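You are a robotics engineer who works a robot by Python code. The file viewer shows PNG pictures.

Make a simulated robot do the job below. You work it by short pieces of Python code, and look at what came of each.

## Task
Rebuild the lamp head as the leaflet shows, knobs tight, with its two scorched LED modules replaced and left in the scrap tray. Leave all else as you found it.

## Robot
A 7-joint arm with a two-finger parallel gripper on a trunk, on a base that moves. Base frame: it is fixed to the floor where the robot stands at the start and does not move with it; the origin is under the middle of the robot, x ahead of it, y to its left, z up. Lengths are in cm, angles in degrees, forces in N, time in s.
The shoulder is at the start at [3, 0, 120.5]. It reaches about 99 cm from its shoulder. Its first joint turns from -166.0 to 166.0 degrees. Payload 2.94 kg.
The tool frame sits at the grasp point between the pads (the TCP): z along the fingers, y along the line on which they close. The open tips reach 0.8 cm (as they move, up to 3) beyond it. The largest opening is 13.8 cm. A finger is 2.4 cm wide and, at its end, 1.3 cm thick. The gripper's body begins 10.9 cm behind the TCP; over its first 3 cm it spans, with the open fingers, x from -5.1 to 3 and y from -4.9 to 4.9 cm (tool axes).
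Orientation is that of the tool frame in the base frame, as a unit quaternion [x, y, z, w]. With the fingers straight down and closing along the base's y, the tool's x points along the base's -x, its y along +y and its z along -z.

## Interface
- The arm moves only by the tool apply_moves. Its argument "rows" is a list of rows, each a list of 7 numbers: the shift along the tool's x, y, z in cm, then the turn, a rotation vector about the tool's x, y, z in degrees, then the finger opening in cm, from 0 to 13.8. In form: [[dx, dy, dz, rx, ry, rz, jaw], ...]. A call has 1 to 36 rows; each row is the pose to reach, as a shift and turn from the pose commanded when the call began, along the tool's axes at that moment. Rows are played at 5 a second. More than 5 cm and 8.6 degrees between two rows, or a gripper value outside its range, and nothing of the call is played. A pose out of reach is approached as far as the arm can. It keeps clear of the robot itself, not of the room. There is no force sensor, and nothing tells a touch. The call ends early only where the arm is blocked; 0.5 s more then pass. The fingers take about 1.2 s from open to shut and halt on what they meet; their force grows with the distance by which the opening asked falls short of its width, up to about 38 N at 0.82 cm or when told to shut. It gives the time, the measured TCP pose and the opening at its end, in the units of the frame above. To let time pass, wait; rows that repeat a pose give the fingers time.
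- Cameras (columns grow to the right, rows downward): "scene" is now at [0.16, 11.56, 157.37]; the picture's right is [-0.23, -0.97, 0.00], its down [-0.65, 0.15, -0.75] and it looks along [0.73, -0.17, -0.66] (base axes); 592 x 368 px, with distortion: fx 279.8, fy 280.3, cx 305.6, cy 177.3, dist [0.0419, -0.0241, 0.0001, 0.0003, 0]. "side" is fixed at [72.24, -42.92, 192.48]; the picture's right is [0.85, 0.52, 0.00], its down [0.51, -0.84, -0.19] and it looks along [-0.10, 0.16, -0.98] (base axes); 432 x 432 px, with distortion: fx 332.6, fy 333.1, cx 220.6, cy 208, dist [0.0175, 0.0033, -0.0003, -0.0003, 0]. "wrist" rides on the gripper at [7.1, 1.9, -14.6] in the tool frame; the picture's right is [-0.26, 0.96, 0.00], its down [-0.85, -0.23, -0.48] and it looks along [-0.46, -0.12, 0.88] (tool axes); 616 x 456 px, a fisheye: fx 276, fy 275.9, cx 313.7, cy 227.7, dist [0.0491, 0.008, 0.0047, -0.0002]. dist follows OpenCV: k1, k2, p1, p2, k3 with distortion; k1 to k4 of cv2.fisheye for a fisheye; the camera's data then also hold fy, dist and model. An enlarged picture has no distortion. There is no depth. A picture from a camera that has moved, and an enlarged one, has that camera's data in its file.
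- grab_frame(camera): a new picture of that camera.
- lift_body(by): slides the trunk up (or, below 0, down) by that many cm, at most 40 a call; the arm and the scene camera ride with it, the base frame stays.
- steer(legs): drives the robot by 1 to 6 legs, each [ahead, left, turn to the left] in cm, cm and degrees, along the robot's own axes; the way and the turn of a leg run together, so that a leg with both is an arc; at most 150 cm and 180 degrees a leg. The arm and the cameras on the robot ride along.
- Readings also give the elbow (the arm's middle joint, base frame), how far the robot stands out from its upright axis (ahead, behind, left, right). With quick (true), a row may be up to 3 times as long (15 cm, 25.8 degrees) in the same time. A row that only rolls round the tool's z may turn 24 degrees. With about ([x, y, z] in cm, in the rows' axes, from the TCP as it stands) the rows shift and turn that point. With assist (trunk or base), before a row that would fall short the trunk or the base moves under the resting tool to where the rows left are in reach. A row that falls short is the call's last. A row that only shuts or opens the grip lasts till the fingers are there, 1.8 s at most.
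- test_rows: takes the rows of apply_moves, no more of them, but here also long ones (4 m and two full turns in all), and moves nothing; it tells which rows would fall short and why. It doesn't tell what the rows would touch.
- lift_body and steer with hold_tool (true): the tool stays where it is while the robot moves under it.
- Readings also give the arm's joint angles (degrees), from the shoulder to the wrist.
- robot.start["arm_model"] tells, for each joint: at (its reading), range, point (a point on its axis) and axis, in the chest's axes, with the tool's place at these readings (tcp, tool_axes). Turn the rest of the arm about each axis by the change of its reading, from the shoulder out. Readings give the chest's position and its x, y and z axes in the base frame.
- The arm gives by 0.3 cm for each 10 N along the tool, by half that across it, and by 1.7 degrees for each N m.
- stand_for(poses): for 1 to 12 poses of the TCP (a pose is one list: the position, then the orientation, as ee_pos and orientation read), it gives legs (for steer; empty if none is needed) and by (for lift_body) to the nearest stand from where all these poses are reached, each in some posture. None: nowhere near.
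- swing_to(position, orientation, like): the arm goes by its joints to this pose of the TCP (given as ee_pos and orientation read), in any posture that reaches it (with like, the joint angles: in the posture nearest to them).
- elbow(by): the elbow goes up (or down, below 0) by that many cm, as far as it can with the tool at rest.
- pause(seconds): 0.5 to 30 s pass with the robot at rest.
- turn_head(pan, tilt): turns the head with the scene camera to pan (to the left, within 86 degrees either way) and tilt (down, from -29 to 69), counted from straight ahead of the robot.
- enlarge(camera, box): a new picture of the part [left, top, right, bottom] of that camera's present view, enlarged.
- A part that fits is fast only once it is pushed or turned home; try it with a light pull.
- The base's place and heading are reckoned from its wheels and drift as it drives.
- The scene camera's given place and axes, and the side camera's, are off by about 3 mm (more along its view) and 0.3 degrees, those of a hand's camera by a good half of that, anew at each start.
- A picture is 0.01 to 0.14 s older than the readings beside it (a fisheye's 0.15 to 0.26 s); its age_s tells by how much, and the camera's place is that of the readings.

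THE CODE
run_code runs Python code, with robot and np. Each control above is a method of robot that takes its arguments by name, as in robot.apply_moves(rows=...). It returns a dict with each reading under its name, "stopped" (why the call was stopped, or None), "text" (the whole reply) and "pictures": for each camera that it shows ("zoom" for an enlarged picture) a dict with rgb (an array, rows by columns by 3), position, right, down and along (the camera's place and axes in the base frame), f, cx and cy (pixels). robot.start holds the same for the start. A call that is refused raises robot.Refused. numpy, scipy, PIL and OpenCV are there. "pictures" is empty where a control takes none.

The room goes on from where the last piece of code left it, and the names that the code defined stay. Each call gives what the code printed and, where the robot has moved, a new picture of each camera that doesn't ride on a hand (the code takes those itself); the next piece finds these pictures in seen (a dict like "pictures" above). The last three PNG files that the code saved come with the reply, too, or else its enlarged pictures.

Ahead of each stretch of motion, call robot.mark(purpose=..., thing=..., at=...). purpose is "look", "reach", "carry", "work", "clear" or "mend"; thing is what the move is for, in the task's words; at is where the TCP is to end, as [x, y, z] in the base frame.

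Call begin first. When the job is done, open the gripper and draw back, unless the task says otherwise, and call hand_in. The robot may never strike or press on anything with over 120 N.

Request:
begin()

```text
The code runs in /workdir/runs/start0.
clock: 0.0
ee_pos: [35.33, -24.37, 124.21]
orientation: [0.0, 1.0, 0.0, 0.0]
width: 13.81
joint angles: [62.0, 3.8, 26.3, 100.0, -1.7, 76.5, -35.4]
elbow: [7.0, -4.03, 156.16]
trunk travel left (down, up): [-42.5, 2.9]
robot x, y, heading: [0.03, 0.19, -0.1]
stands out: [40.4, 28.3, 28.3, 33.7]
chest position: [-0.04, -0.07, 120.62]
chest axes: [[1.0, 0.0, 0.0], [0.0, 1.0, 0.0], [0.0, 0.0, 1.0]]
head pan, tilt: [-13.4, 41.6]
at 0 s; pictures: scene, side
```

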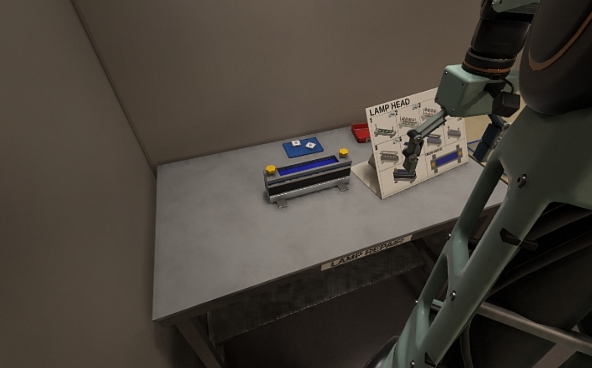

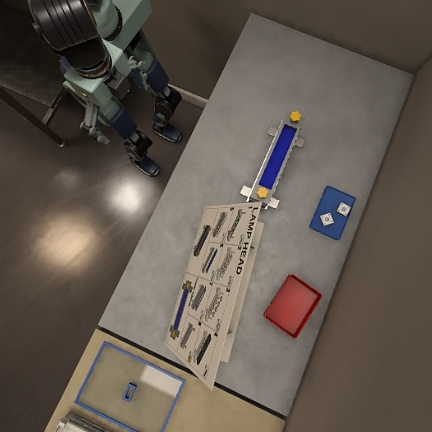

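```python
from PIL import Image
import cv2, json
print(robot.start.keys())
print(robot.start['text'])
print(robot.start['arm_model'])
def sv(p,name): Image.fromarray(p['rgb']).save(name)
r=robot.enlarge(camera='scene',box=[355,85,475,205]); sv(r['pictures']['zoom'],'a.png'); print(r['text'])
r=robot.enlarge(camera='side',box=[160,195,280,395]); sv(r['pictures']['zoom'],'b.png')
r=robot.enlarge(camera='scene',box=[255,125,365,215]); sv(r['pictures']['zoom'],'c.png')
print({k:v for k,v in r['pictures']['zoom'].items() if k!='rgb'}, r['pictures']['zoom']['rgb'].shape)
```

```text
dict_keys(['stopped', 'text', 'clock', 'ee_pos', 'orientation', 'width', 'joint angles', 'elbow', 'trunk travel left (down, up)', 'robot x, y, heading', 'stands out', 'chest position', 'chest axes', 'head pan, tilt', 'pictures', 'arm_model'])
clock: 0.0
ee_pos: [35.33, -24.37, 124.21]
orientation: [0.0, 1.0, 0.0, 0.0]
width: 13.81
joint angles: [62.0, 3.8, 26.3, 100.0, -1.7, 76.5, -35.4]
elbow: [7.0, -4.03, 156.16]
trunk travel left (down, up): [-42.5, 2.9]
robot x, y, heading: [0.03, 0.19, -0.1]
stands out: [40.4, 28.3, 28.3, 33.7]
chest position: [-0.04, -0.07, 120.62]
chest axes: [[1.0, 0.0, 0.0], [0.0, 1.0, 0.0], [0.0, 0.0, 1.0]]
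head pan, tilt: [-13.4, 41.6]
{'at': [61.98, 3.84, 26.25, 100.02, -1.75, 76.53, -35.36], 'range': [[-164.0, 164.0], [-84.0, 118.0], [-147.0, 147.0], [2.0, 147.0], [-164.0, 164.0], [-115.0, 115.0], [-172.0, 172.0]], 'point': [[3.0, 0.0, -14.0], [3.0, 0.0, 0.0], [3.34, -0.64, 10.78], [6.91, -4.12, 35.71], [16.38, -10.97, 36.43], [35.25, -24.37, 30.89], [35.25, -24.37, 23.89]], 'axis': [[0.0, 0.0, -1.0], [0.8828, 0.4698, 0.0], [0.0315, -0.0591, 0.9978], [0.5843, 0.811, 0.0296], [0.793, -0.5629, -0.2328], [0.5788, 0.8155, 0.0], [0.0, -0.0001, -1.0]], 'slides': [False, False, False, False, False, False, False], 'tcp': [35.25, -24.37, 3.69], 'tool_axes': [[-1.0, 0.0002, 0.0], [0.0002, 1.0, -0.0001], [0.0, -0.0001, -1.0]]}
3.13 times; it has an f, cx and cy of its own
{'position': array([  0.16,  11.56, 157.37]), 'right': array([-0.2312, -0.9729,  0.    ]), 'down': array([-0.6459,  0.1535, -0.7478]), 'along': array([ 0.7275, -0.1729, -0.6639]), 'f': 1164.0, 'cx': 277.8, 'cy': 216.8, 'age_s': 0.118} (373, 592, 3)
at 0 s; pictures: a.png, b.png, c.png
```

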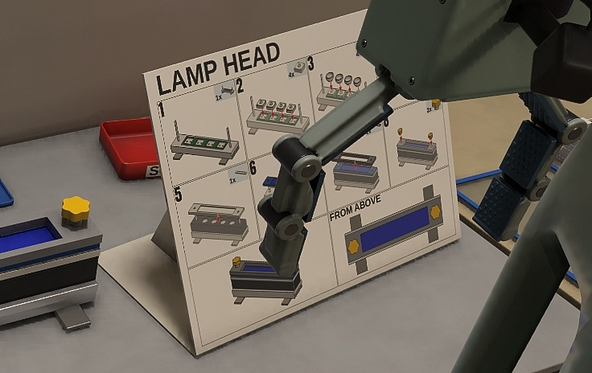

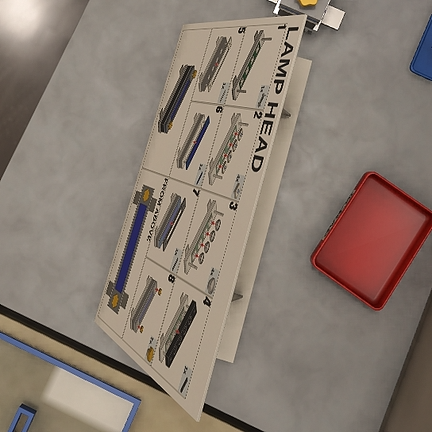

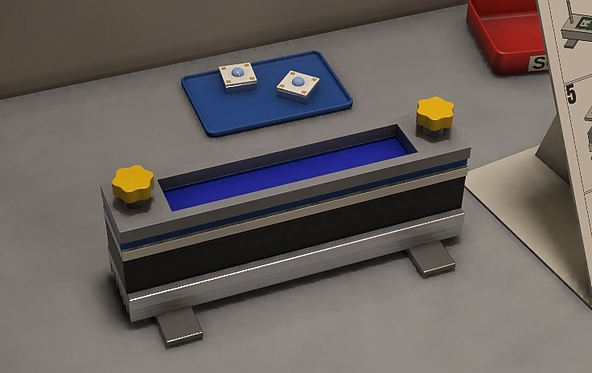

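```python
r=robot.grab_frame(camera='wrist'); sv(r['pictures']['wrist'],'a.png'); print(r['text']); print({k:v for k,v in r['pictures']['wrist'].items() if k!='rgb'})
r=robot.enlarge(camera='side',box=[190,200,262,272]); Image.fromarray(r['pictures']['zoom']['rgb']).rotate(105,expand=True,resample=Image.BICUBIC).resize((1000,1000),Image.LANCZOS).save('b.png')
r=robot.enlarge(camera='side',box=[180,260,252,332]); Image.fromarray(r['pictures']['zoom']['rgb']).rotate(105,expand=True,resample=Image.BICUBIC).resize((1000,1000),Image.LANCZOS).save('c.png')
```

```text
taken
{'position': array([ 28.11, -22.54, 138.64]), 'right': array([2.616e-01, 9.652e-01, 6.000e-04]), 'down': array([ 0.8483, -0.2302,  0.4768]), 'along': array([ 0.4603, -0.1241, -0.8791]), 'f': 276.0, 'cx': 313.7, 'cy': 227.7, 'fy': 275.9, 'dist': array([ 0.0491,  0.008 ,  0.0047, -0.0002]), 'model': 'fisheye', 'age_s': 0.163}
at 0 s; pictures: a.png, b.png, c.png
```

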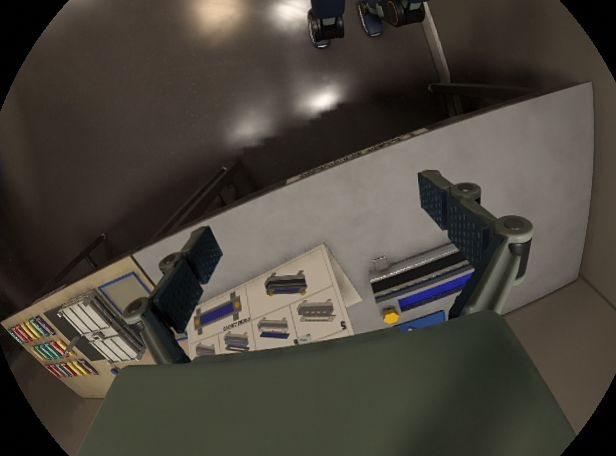

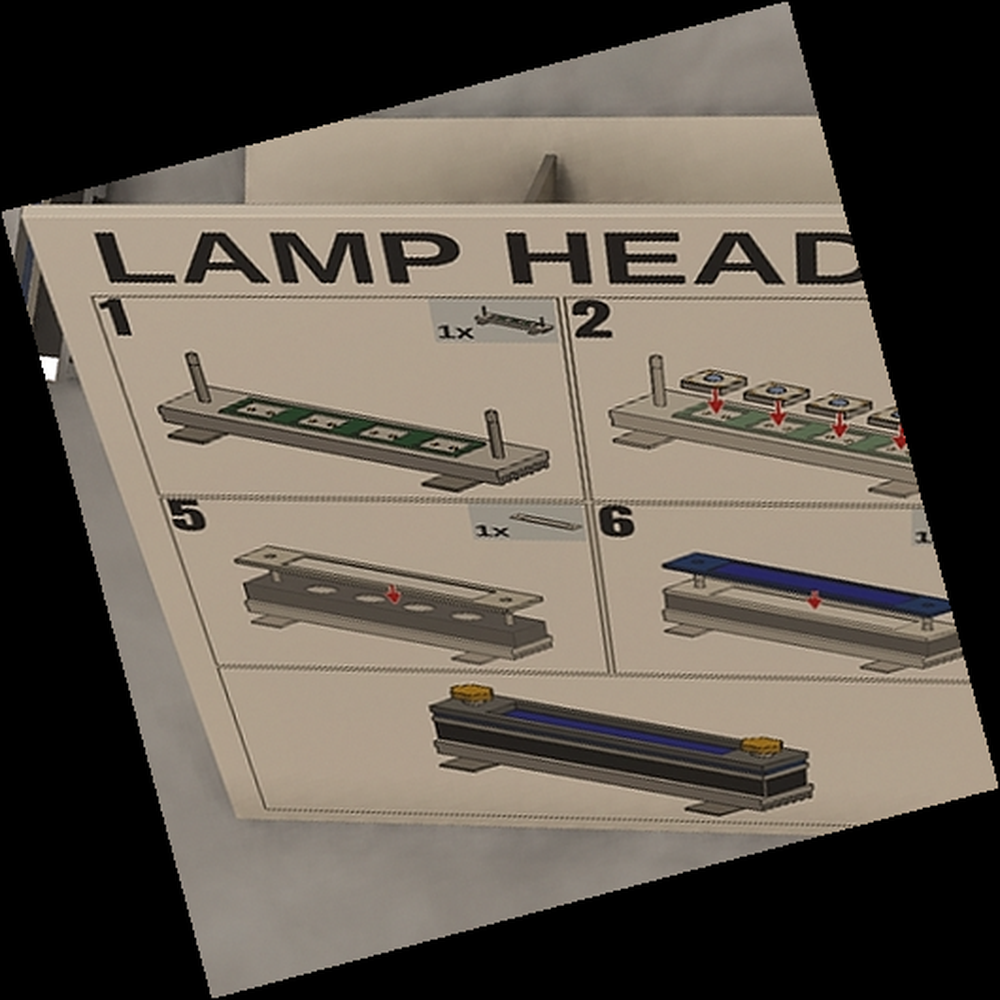

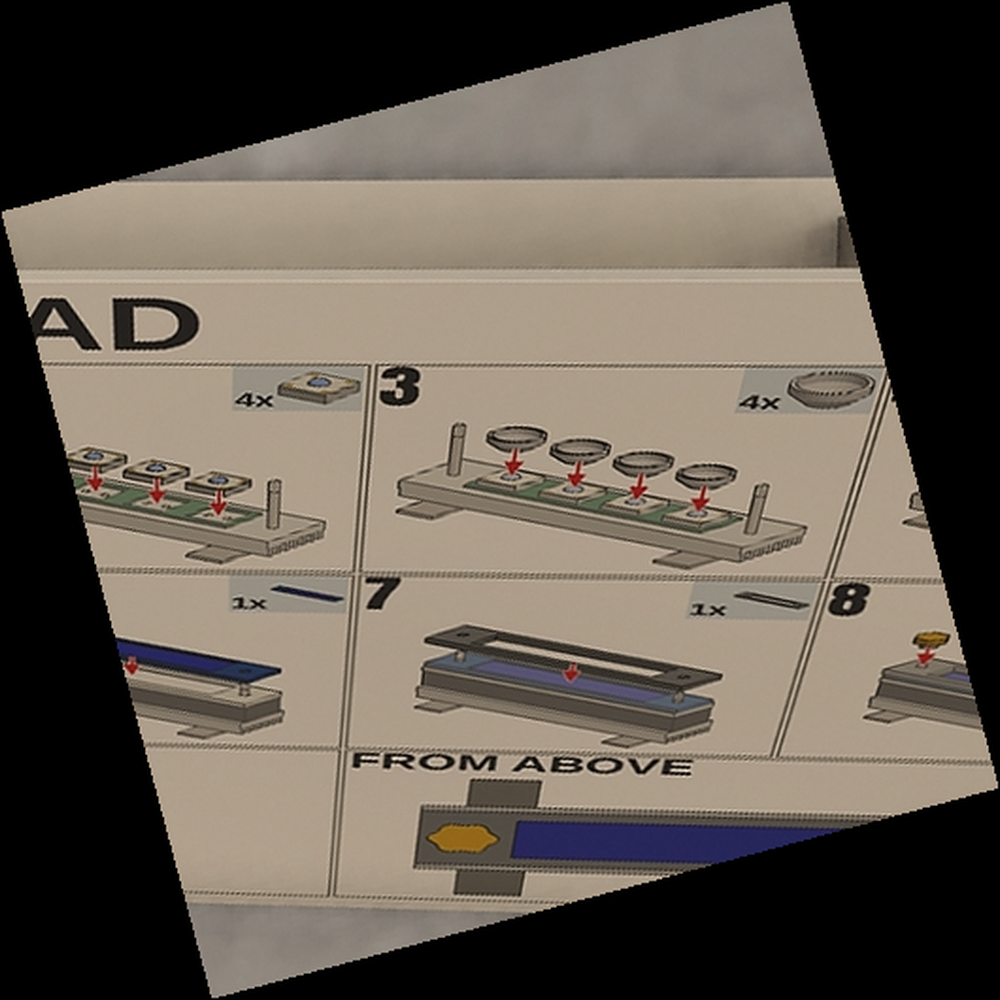

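```python
r=robot.enlarge(camera='side',box=[165,310,237,382]); Image.fromarray(r['pictures']['zoom']['rgb']).rotate(105,expand=True,resample=Image.BICUBIC).resize((1000,1000),Image.LANCZOS).save('a.png')
def zoom(cam,box,name=None,scale=2):
    r=robot.enlarge(camera=cam,box=[int(b) for b in box]); p=r['pictures']['zoom']
    if name:
        im=Image.fromarray(p['rgb']); im.resize((int(im.width*scale),int(im.height*scale)),Image.BICUBIC).save(name)
    return p
Zs0=zoom('side',[225,105,325,215],'b.png')
Zc0=zoom('scene',[258,142,358,212],'c.png')
for z in (Zs0,Zc0): print({k:v for k,v in z.items() if k!='rgb'}, z['rgb'].shape)
```

```text
{'position': array([ 72.24, -42.92, 192.48]), 'right': array([0.8546, 0.5193, 0.    ]), 'down': array([ 0.5097, -0.8388, -0.1915]), 'along': array([-0.0994,  0.1636, -0.9815]), 'f': 1310.6, 'cx': 1.8, 'cy': 404.4, 'age_s': 0.092} (432, 432, 3)
{'position': array([  0.16,  11.56, 157.37]), 'right': array([-0.2312, -0.9729,  0.    ]), 'down': array([-0.6459,  0.1535, -0.7478]), 'along': array([ 0.7275, -0.1729, -0.6639]), 'f': 1496.2, 'cx': 283.3, 'cy': 188.0, 'age_s': 0.118} (373, 592, 3)
at 0 s; pictures: a.png, b.png, c.png
```

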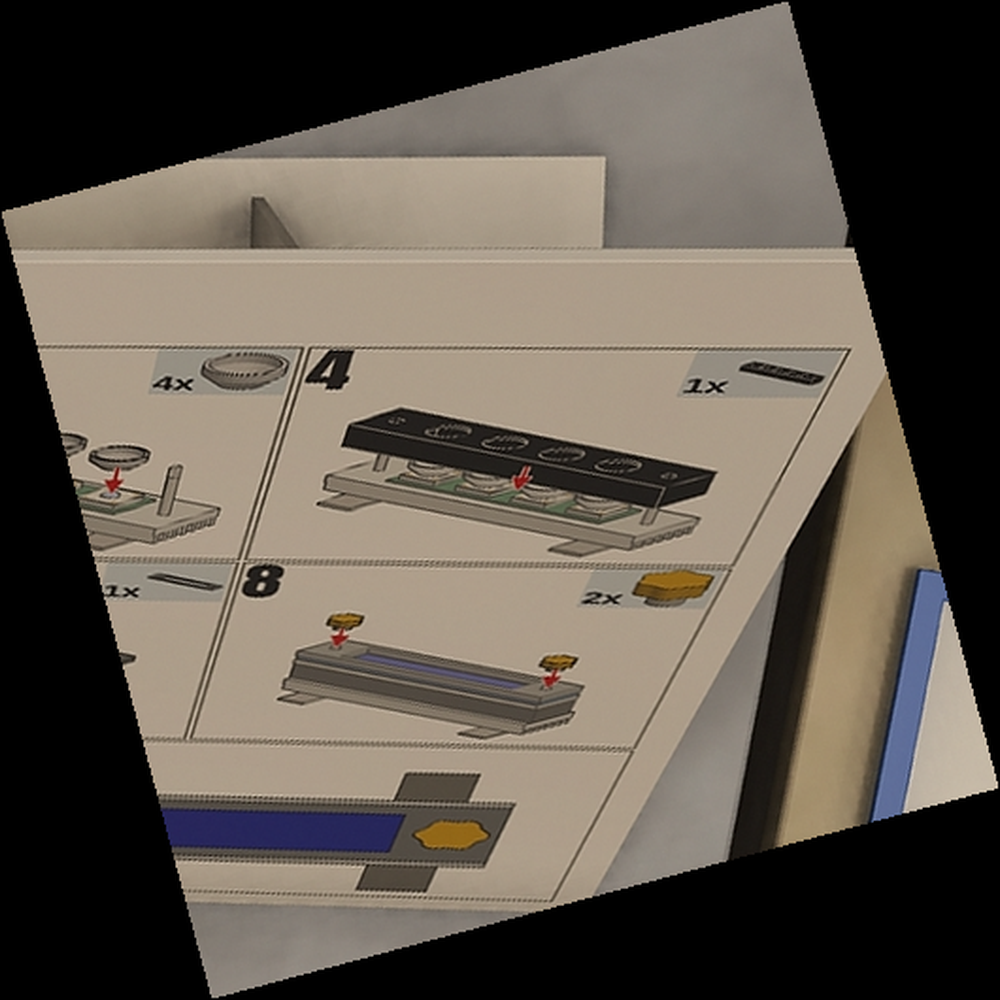

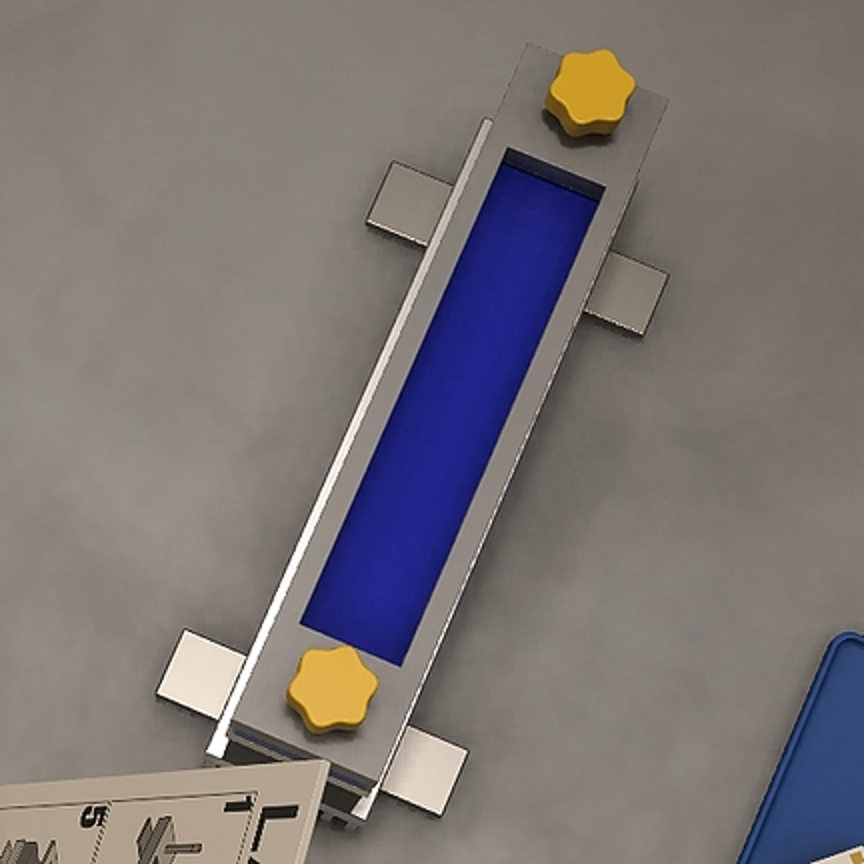

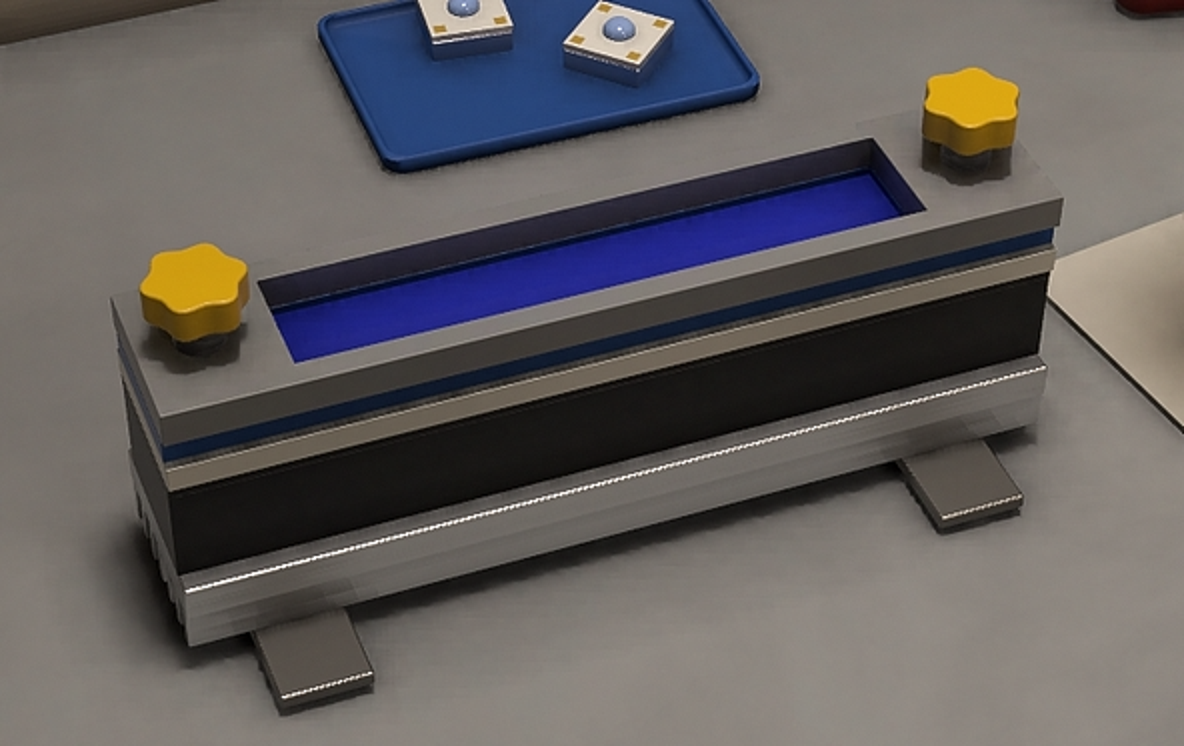

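```python
from scipy.spatial.transform import Rotation as Rot
np.set_printoptions(precision=2,suppress=True,linewidth=160)
def ray(p,u,v,s=1):
    if s!=1: u=(u+0.5)/s-0.5; v=(v+0.5)/s-0.5
    x=(u-p['cx'])/p['f']; y=(v-p['cy'])/p.get('fy',p['f'])
    if 'dist' in p and p['dist'] is not None:
        K=np.eye(3)
        if p.get('model')=='fisheye':
            x,y=cv2.fisheye.undistortPoints(np.array([[[x,y]]],float),K,np.array(p['dist'],float))[0,0]
        else:
            x,y=cv2.undistortPoints(np.array([[[x,y]]],float),K,np.array(p['dist'],float))[0,0]
    d=np.array(p['right'])*x+np.array(p['down'])*y+np.array(p['along'])
    return np.array(p['position'],float),d/np.linalg.norm(d)
def tri(*rays):
    A=np.zeros((3,3));b=np.zeros(3)
    for o,d in rays:
        M=np.eye(3)-np.outer(d,d);A+=M;b+=M@o
    X=np.linalg.solve(A,b)
    return X,np.array([np.linalg.norm(np.cross(X-o,d)) for o,d in rays])
def onz(r,z):
    o,d=r; return o+d*(z-o[2])/d[2]
def proj(p,X,s=1):
    X=np.atleast_2d(X)-np.array(p['position'])
    c=np.stack([X@p['right'],X@p['down'],X@p['along']],1)
    xy=c[:,:2]/c[:,2:]
    if 'dist' in p and p['dist'] is not None:
        if p.get('model')=='fisheye':
            xy=cv2.fisheye.distortPoints(xy[None].copy(),np.eye(3),np.array(p['dist'],float))[0]
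        else:
            xy=cv2.projectPoints(c,np.zeros(3),np.zeros(3),np.eye(3),np.array(p['dist'],float))[0][:,0]
    uv=xy*[p['f'],p.get('fy',p['f'])]+[p['cx'],p['cy']]
    return (uv+0.5)*s-0.5
pairs={'knobL':((591,86),(195,276)),'knobR':((333,686),(971,96)),
'win near L':((507,148),(297,362)),'win far L':((606,187),(257,281)),'win near R':((300,623),(927,210)),'win far R':((402,666),(871,138)),
'top near L':((527,43),(160,417)),'top far L':((668,100),(110,297)),'top near R':((229,724),(1063,197)),
'foot nL a':((393,161),(281,699)),'foot nL b':((366,222),(373,675)),'foot nR a':((186,629),(944,518)),'foot nR b':((156,696),(1023,498))}
for k,(a,b) in pairs.items():
    print(k,*tri(ray(Zs0,*a,2),ray(Zc0,*b,2)))
Zs1=zoom('side',[298,178,368,248],'a.png')
Zc1=zoom('scene',[276,128,336,166],'b.png')
Zs2=zoom('side',[255,265,335,345],'c.png')
```

```text
knobL [ 67.47   6.7  102.18] [0.1 0.1]
knobR [ 70.7  -18.05 102.07] [0.08 0.08]
win near L [65.83  4.15 99.75] [0.11 0.11]
win far L [69.8   4.72 99.73] [0.12 0.12]
win near R [ 68.43 -16.01  99.7 ] [0.12 0.12]
win far R [ 72.41 -15.47  99.66] [0.12 0.12]
top near L [64.4   8.34 99.73] [0.09 0.09]
top far L [70.12  9.1  99.68] [0.1 0.1]
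top near R [ 68.17 -20.5   99.55] [0.02 0.02]
foot nL a [61.41  5.95 90.4 ] [0.11 0.11]
foot nL b [61.79  3.06 90.32] [0.09 0.09]
foot nR a [ 64.24 -15.93  90.39] [0.16 0.16]
foot nR b [ 64.64 -18.83  90.22] [0.09 0.09]
at 0 s; pictures: a.png, b.png, c.png
```

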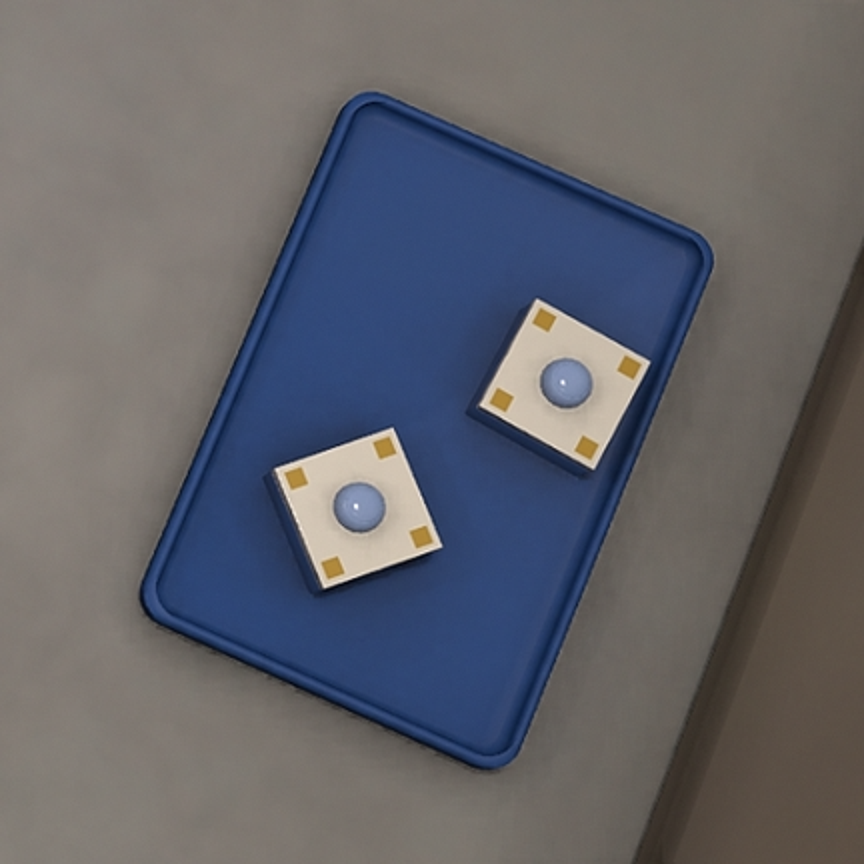

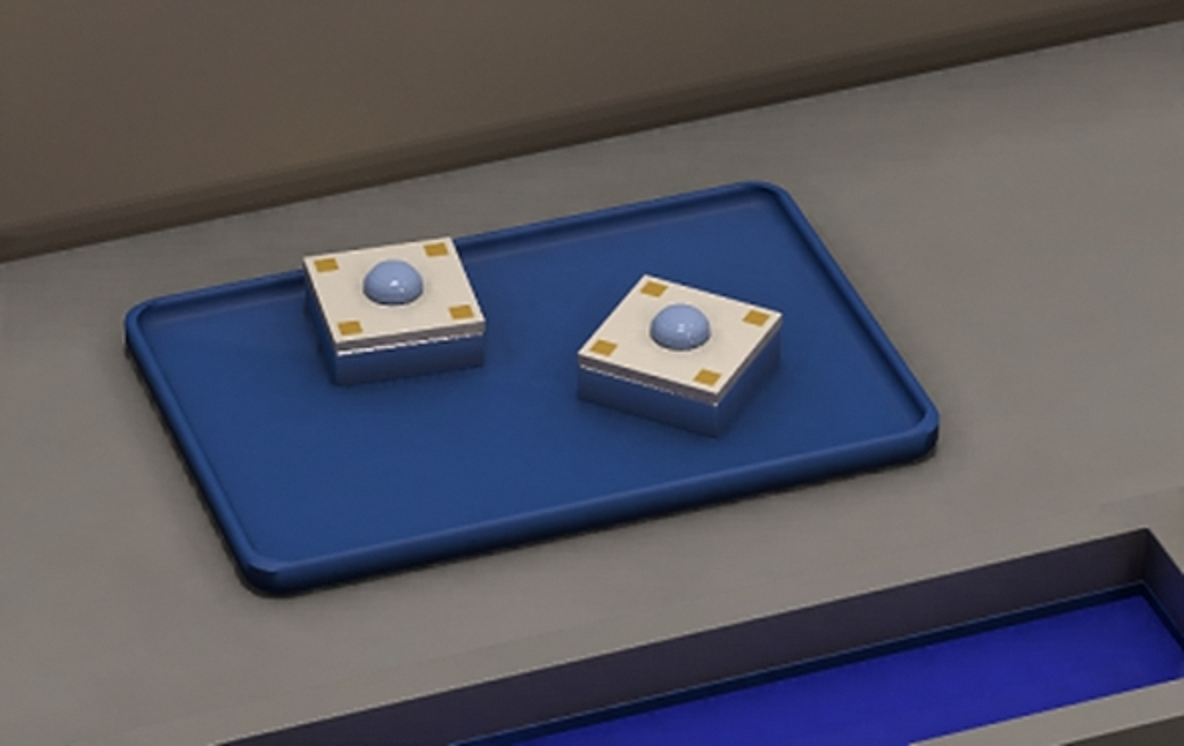

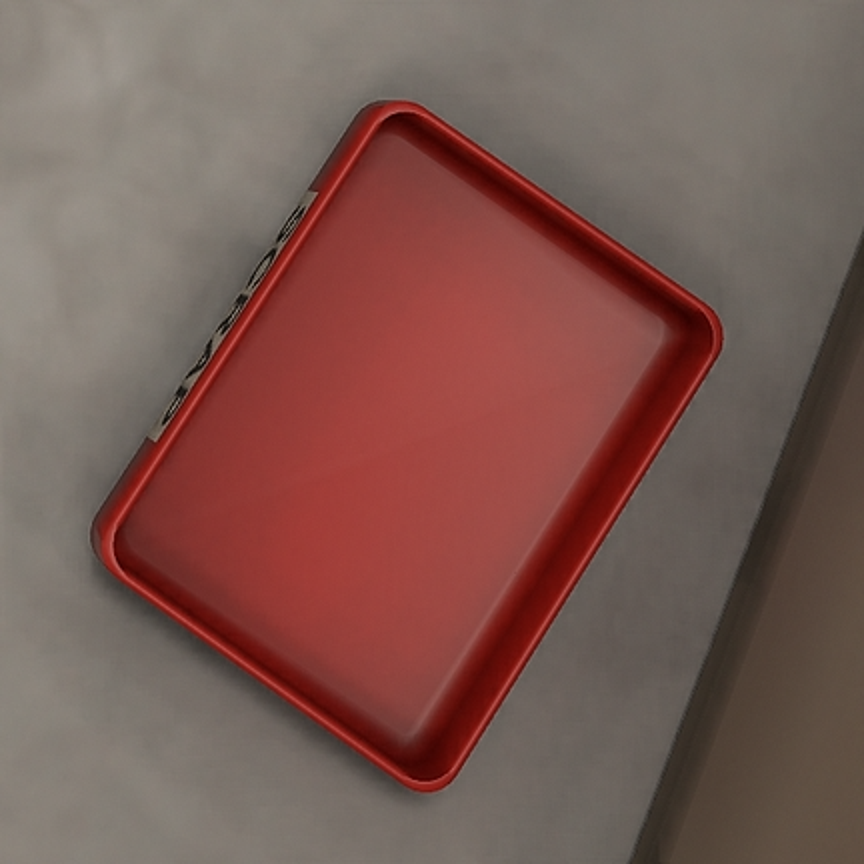

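```python
pairs={'A1':((535,299),(330,343)),'A2':((650,362),(303,257)),'A3':((594,469),(451,237)),'A4':((480,405),(485,320)),
'B1':((394,428),(645,275)),'B2':((442,547),(782,314)),'B3':((324,588),(722,396)),'B4':((275,469),(578,355))}
P={}
for k,(a,b) in pairs.items():
    P[k],e=tri(ray(Zs1,*a,2),ray(Zc1,*b,2)); print(k,P[k],e)
S0=robot.grab_frame(camera='side')['pictures']['side']; C0=robot.grab_frame(camera='scene')['pictures']['scene']
print({k:v for k,v in S0.items() if k!='rgb'})
print({k:v for k,v in C0.items() if k!='rgb'})
print('table corners',tri(ray(S0,252,13),ray(C0,153,319)),tri(ray(S0,414,73),ray(C0,158,166)))
for uv in [(252,13),(414,73),(288,417),(98,326)]: print(onz(ray(S0,*uv),89.8))
print('leaf top L',tri(ray(S0,261,203),ray(C0,365.5,107.5)))
print('leaf bottom L',tri(ray(S0,206,206),ray(C0,382,199)))
print('leaf top R',onz(ray(S0,212,389),113))
print('leaf bottom R',onz(ray(S0,166,344),90))
for uv in [(390,105),(718,330),(435,785),(100,545)]: print('scrap',onz(ray(Zs2,*uv,2),93))
for uv in [(360,95),(712,245),(510,768),(142,612)]: print('blue',onz(ray(Zs1,*uv,2),90.5))
# layer heights at near-left corner
def zat(p,uv,xy,s=2):
    o,d=ray(p,*uv,s); t=np.dot(np.array(xy)-o[:2],d[:2])/np.dot(d[:2],d[:2]); return o+t*d
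for uv in [(160,417),(163,446),(165,460),(167,470),(169,490),(178,573),(184,590),(189,645)]:
    print(uv,zat(Zc0,uv,(64.4,8.34)))
zoom('scene',[258,160,298,205],'a.png'); zoom('scene',[325,143,360,195],'b.png')
```

```text
A1 [93.05 -5.04 91.13] [0.07 0.07]
A2 [96.22 -5.05 91.2 ] [0.12 0.12]
A3 [96.25 -8.24 91.2 ] [0.14 0.14]
A4 [93.07 -8.27 91.22] [0.14 0.14]
B1 [ 90.92 -10.91  93.5 ] [0.41 0.41]
B2 [ 93.07 -13.32  91.35] [1.6 1.6]
B3 [ 92.5  -13.47  88.69] [0.08 0.08]
B4 [ 90.19 -10.96  91.14] [1.33 1.33]
{'position': array([ 72.24, -42.92, 192.48]), 'right': array([0.85, 0.52, 0.  ]), 'down': array([ 0.51, -0.84, -0.19]), 'along': array([-0.1 ,  0.16, -0.98]), 'f': 332.6, 'cx': 220.6, 'cy': 208.0, 'fy': 333.1, 'dist': array([ 0.02,  0.  , -0.  , -0.  ,  0.  ]), 'model': 'radial', 'age_s': 0.092}
{'position': array([  0.16,  11.56, 157.37]), 'right': array([-0.23, -0.97,  0.  ]), 'down': array([-0.65,  0.15, -0.75]), 'along': array([ 0.73, -0.17, -0.66]), 'f': 279.8, 'cx': 305.6, 'cy': 177.3, 'fy': 280.3, 'dist': array([ 0.04, -0.02,  0.  ,  0.  ,  0.  ]), 'model': 'radial', 'age_s': 0.118}
table corners (array([34.92, 39.6 , 89.64]), array([0.18, 0.18])) (array([93.41, 46.99, 90.11]), array([0.44, 0.44]))
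[35.01 39.68 89.8 ]
[93.63 47.83 89.8 ]
[108.62 -66.64  89.8 ]
[ 49.42 -74.5   89.8 ]
leaf top L (array([ 71.99, -24.3 , 116.37]), array([0.01, 0.01]))
leaf bottom L (array([ 57.51, -27.89,  90.22]), array([0.22, 0.22]))
leaf top R [ 83.54 -65.13 113.  ]
leaf bottom R [ 69.17 -68.33  90.  ]
scrap [ 90.09 -32.58  93.  ]
scrap [100.46 -33.19  93.  ]
scrap [ 99.56 -47.24  93.  ]
scrap [ 89.07 -46.57  93.  ]
blue [86.94 -2.32 90.5 ]
blue [96.41 -1.16 90.5 ]
blue [ 98.15 -15.64  90.5 ]
blue [ 88.51 -16.95  90.5 ]
(160, 417) [64.4   8.27 99.66]
(163, 446) [64.4   8.28 98.53]
(165, 460) [64.4   8.27 97.97]
(167, 470) [64.4   8.25 97.57]
(169, 490) [64.4   8.26 96.77]
(178, 573) [64.4   8.3  93.32]
(184, 590) [64.39  8.18 92.57]
(189, 645) [64.39  8.23 90.17]
at 0 s; pictures: a.png, b.png
```

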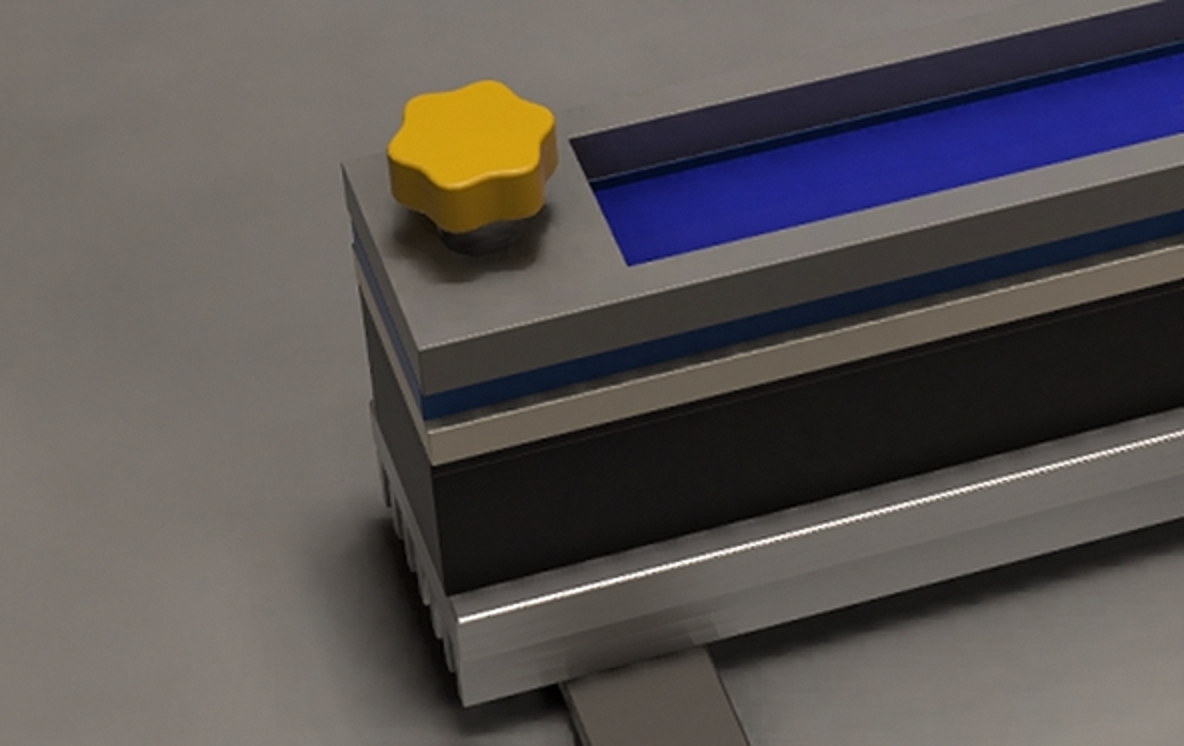

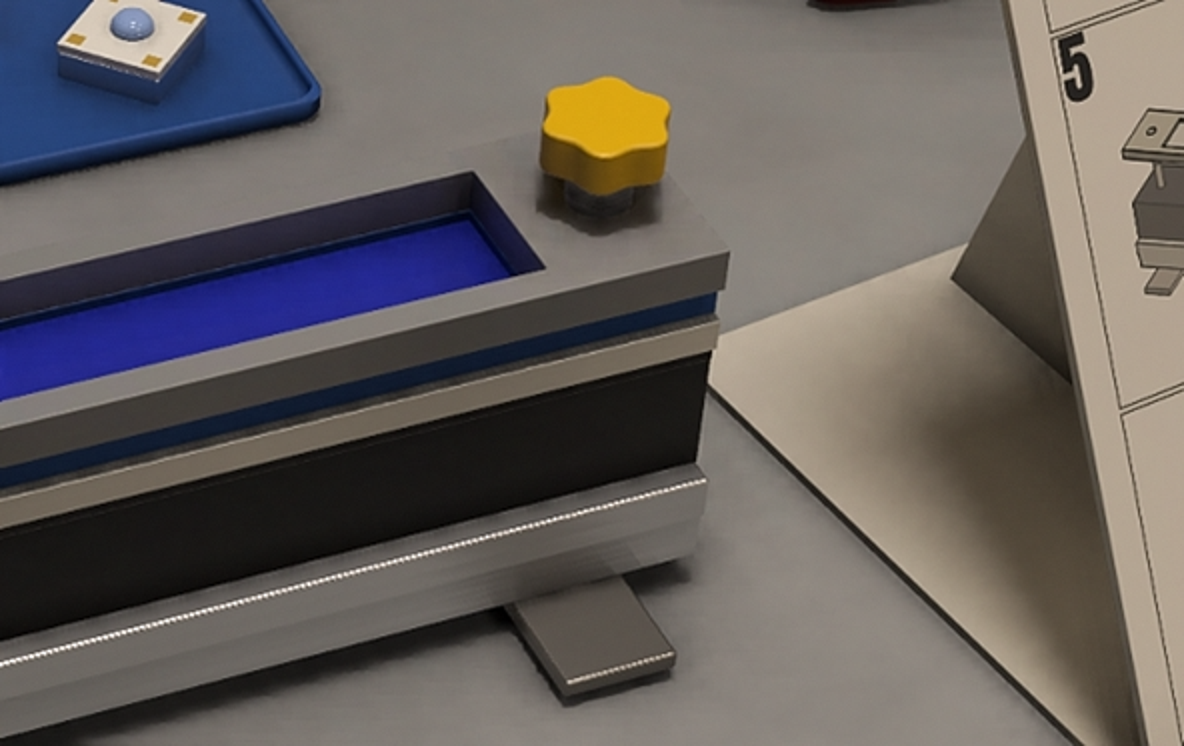

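```python
Zh=zoom('side',[20,0,160,160],'a.png')
Zh2=zoom('scene',[380,0,560,200],'b.png')
for k,(a,b) in {'B1':((394,428),(578,355)),'B2':((442,547),(645,275)),'B3':((324,588),(782,314)),'B4':((275,469),(722,396))}.items():
    print(k,*tri(ray(Zs1,*a,2),ray(Zc1,*b,2)))
for k,(a,b) in {'B1':((394,428),(645,275)),'B2':((442,547),(782,314)),'B3':((324,588),(722,396)),'B4':((275,469),(578,355))}.items():
    print(k,onz(ray(Zs1,*a,2),91.2),onz(ray(Zc1,*b,2),91.2))
```

```text
B1 [91.51 -9.89 91.14] [0.15 0.15]
B2 [ 93.93 -11.93  91.18] [0.13 0.13]
B3 [ 91.9  -14.36  91.17] [0.13 0.13]
B4 [ 89.43 -12.39  91.15] [0.18 0.18]
B1 [91.58 -9.77 91.2 ] [ 93.78 -12.01  91.2 ]
B2 [ 93.99 -11.82  91.2 ] [ 91.73 -14.44  91.2 ]
B3 [ 91.97 -14.25  91.2 ] [ 89.2 -12.5  91.2]
B4 [ 89.52 -12.23  91.2 ] [91.29 -9.97 91.2 ]
at 0 s; pictures: a.png, b.png
```

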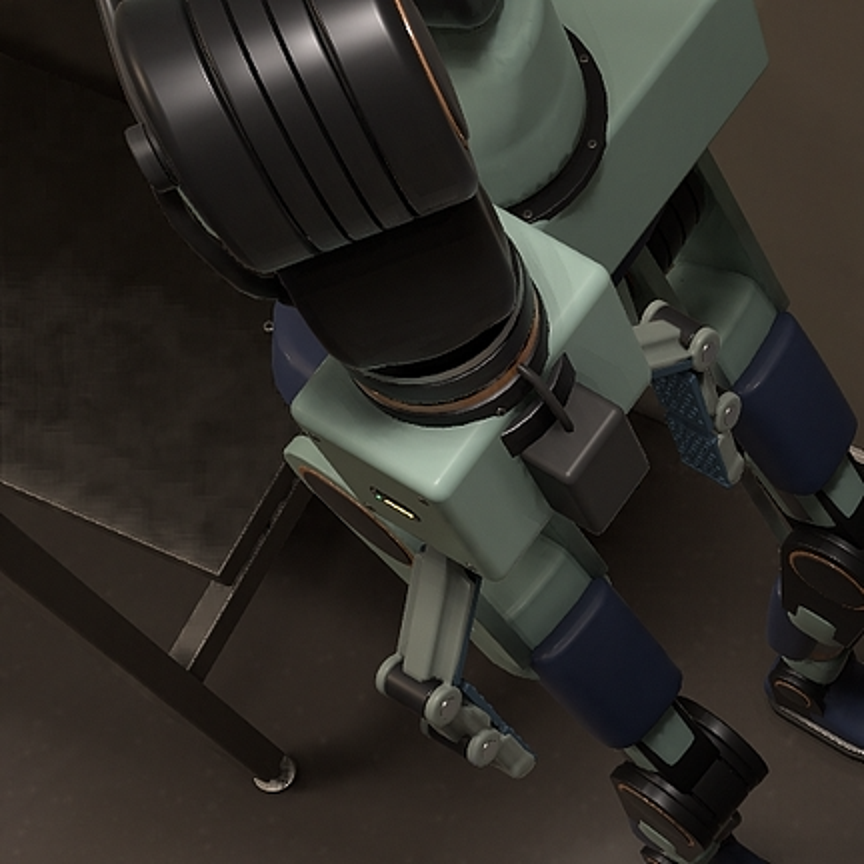

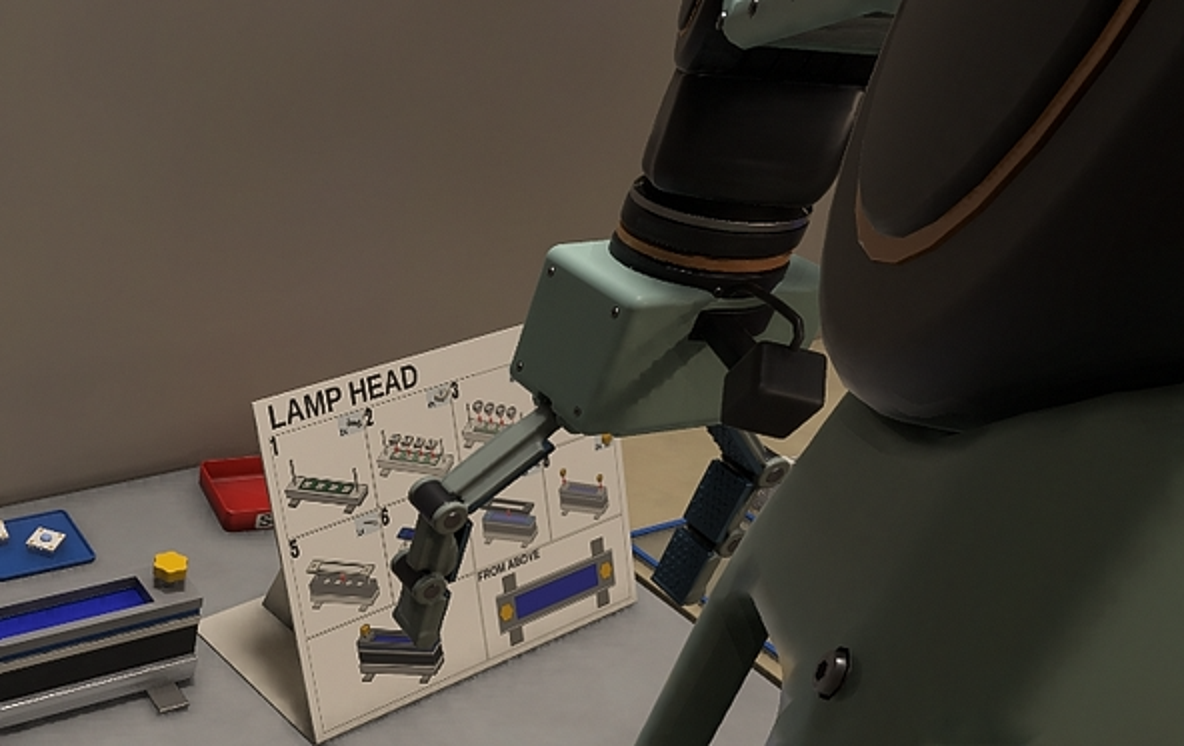

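```python
tcp0=np.array([35.33,-24.37,124.21])
R0=Rot.from_quat([0,1,0,0]).as_matrix()
def draw(p,pts,name,s=2,labels=None,col=(255,0,0)):
    im=cv2.resize(p['rgb'],None,fx=s,fy=s,interpolation=cv2.INTER_CUBIC).copy()
    for i,uv in enumerate(proj(p,np.array(pts,float),s)):
        if np.all(np.isfinite(uv)) and abs(uv).max()<1e4:
            cv2.drawMarker(im,(int(round(uv[0])),int(round(uv[1]))),col,cv2.MARKER_CROSS,9,1)
            if labels: cv2.putText(im,str(labels[i]),(int(uv[0])+4,int(uv[1])-4),0,0.45,(255,255,0),1)
    Image.fromarray(im).save(name)
pt=[[7.1,1.9,-14.6],[0,0,0],[0,6.9,0.8],[0,-6.9,0.8],[3,4.9,-10.9],[3,-4.9,-10.9],[-5.1,4.9,-10.9],[-5.1,-4.9,-10.9],[-3,4.9,-10.9],[-3,-4.9,-10.9],[0,0,-27.2]]
W=[tcp0+R0@np.array(q) for q in pt]
draw(Zh,W,'a.png',labels=[str(q) for q in pt]); draw(Zh2,W,'b.png',labels=[str(q) for q in pt])
```

```text
at 0 s; pictures: a.png, b.png
```

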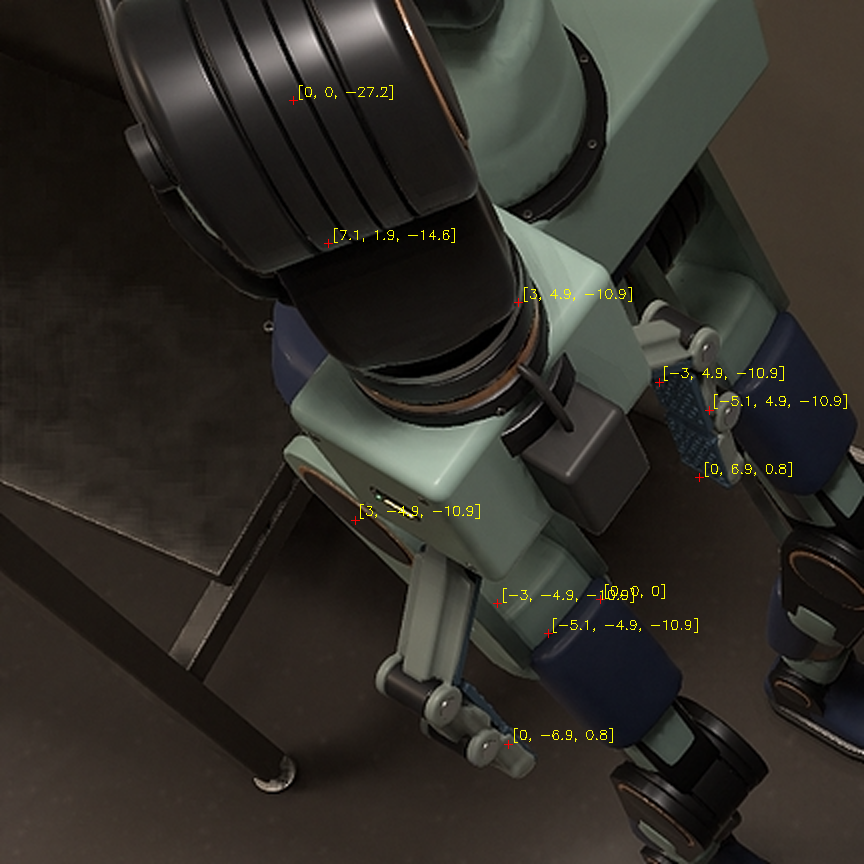

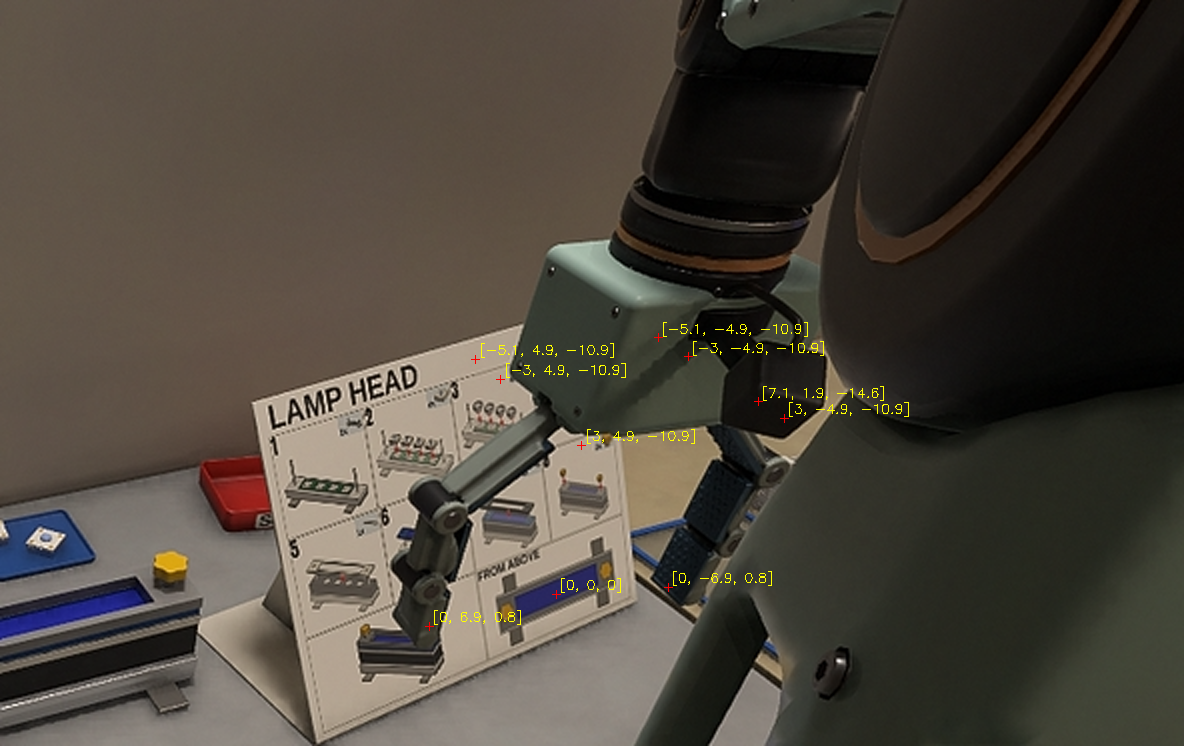

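```python
def Rdown(az,lean=0,lean_az=None):
    # tool z down; tool x has base azimuth az; lean tips the fingers toward azimuth lean_az
    a=np.radians(az); x=np.array([np.cos(a),np.sin(a),0]); z=np.array([0,0,-1.]); y=np.cross(z,x)
    R=np.stack([x,y,z],1)
    if lean:
        b=np.radians(lean_az); ax=np.cross(z,[np.cos(b),np.sin(b),0])
        R=Rot.from_rotvec(ax*np.radians(lean)).as_matrix()@R
    return R
def pose(p,R): return [float(v) for v in p]+[float(v) for v in Rot.from_matrix(R).as_quat()]
tests={'lamp':[pose([67.5,6.7,104],Rdown(180)),pose([70.7,-18,104],Rdown(180)),pose([69,-5.7,110],Rdown(97))],
'spares':[pose([94.6,-6.6,93],Rdown(180)),pose([91.7,-12.1,93],Rdown(140))],
'scrap':[pose([93,-37,95],Rdown(180))],
'scrap lean':[pose([93,-37,95],Rdown(180,30,-20))]}
for k,v in tests.items():
    print(k,robot.stand_for(poses=v)['text'])
print(robot.stand_for(poses=tests['lamp']+tests['spares']+tests['scrap'])['text'])
zoom('scene',[140,200,460,368],'a.png')
zoom('side',[90,60,250,220],'b.png')
zoom('wrist',[150,0,550,260],'c.png')
```

```text
lamp legs: [[15.0, 0.0, 0.0]]
by: 0.0
spares legs: None
by: None
scrap legs: [[30.0, -45.0, 0.0]]
by: 0.0
scrap lean legs: [[22.5, -15.0, 0.0]]
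by: 0.0
legs: None
by: None
at 0 s; pictures: scene, side, a.png, b.png, c.png
```

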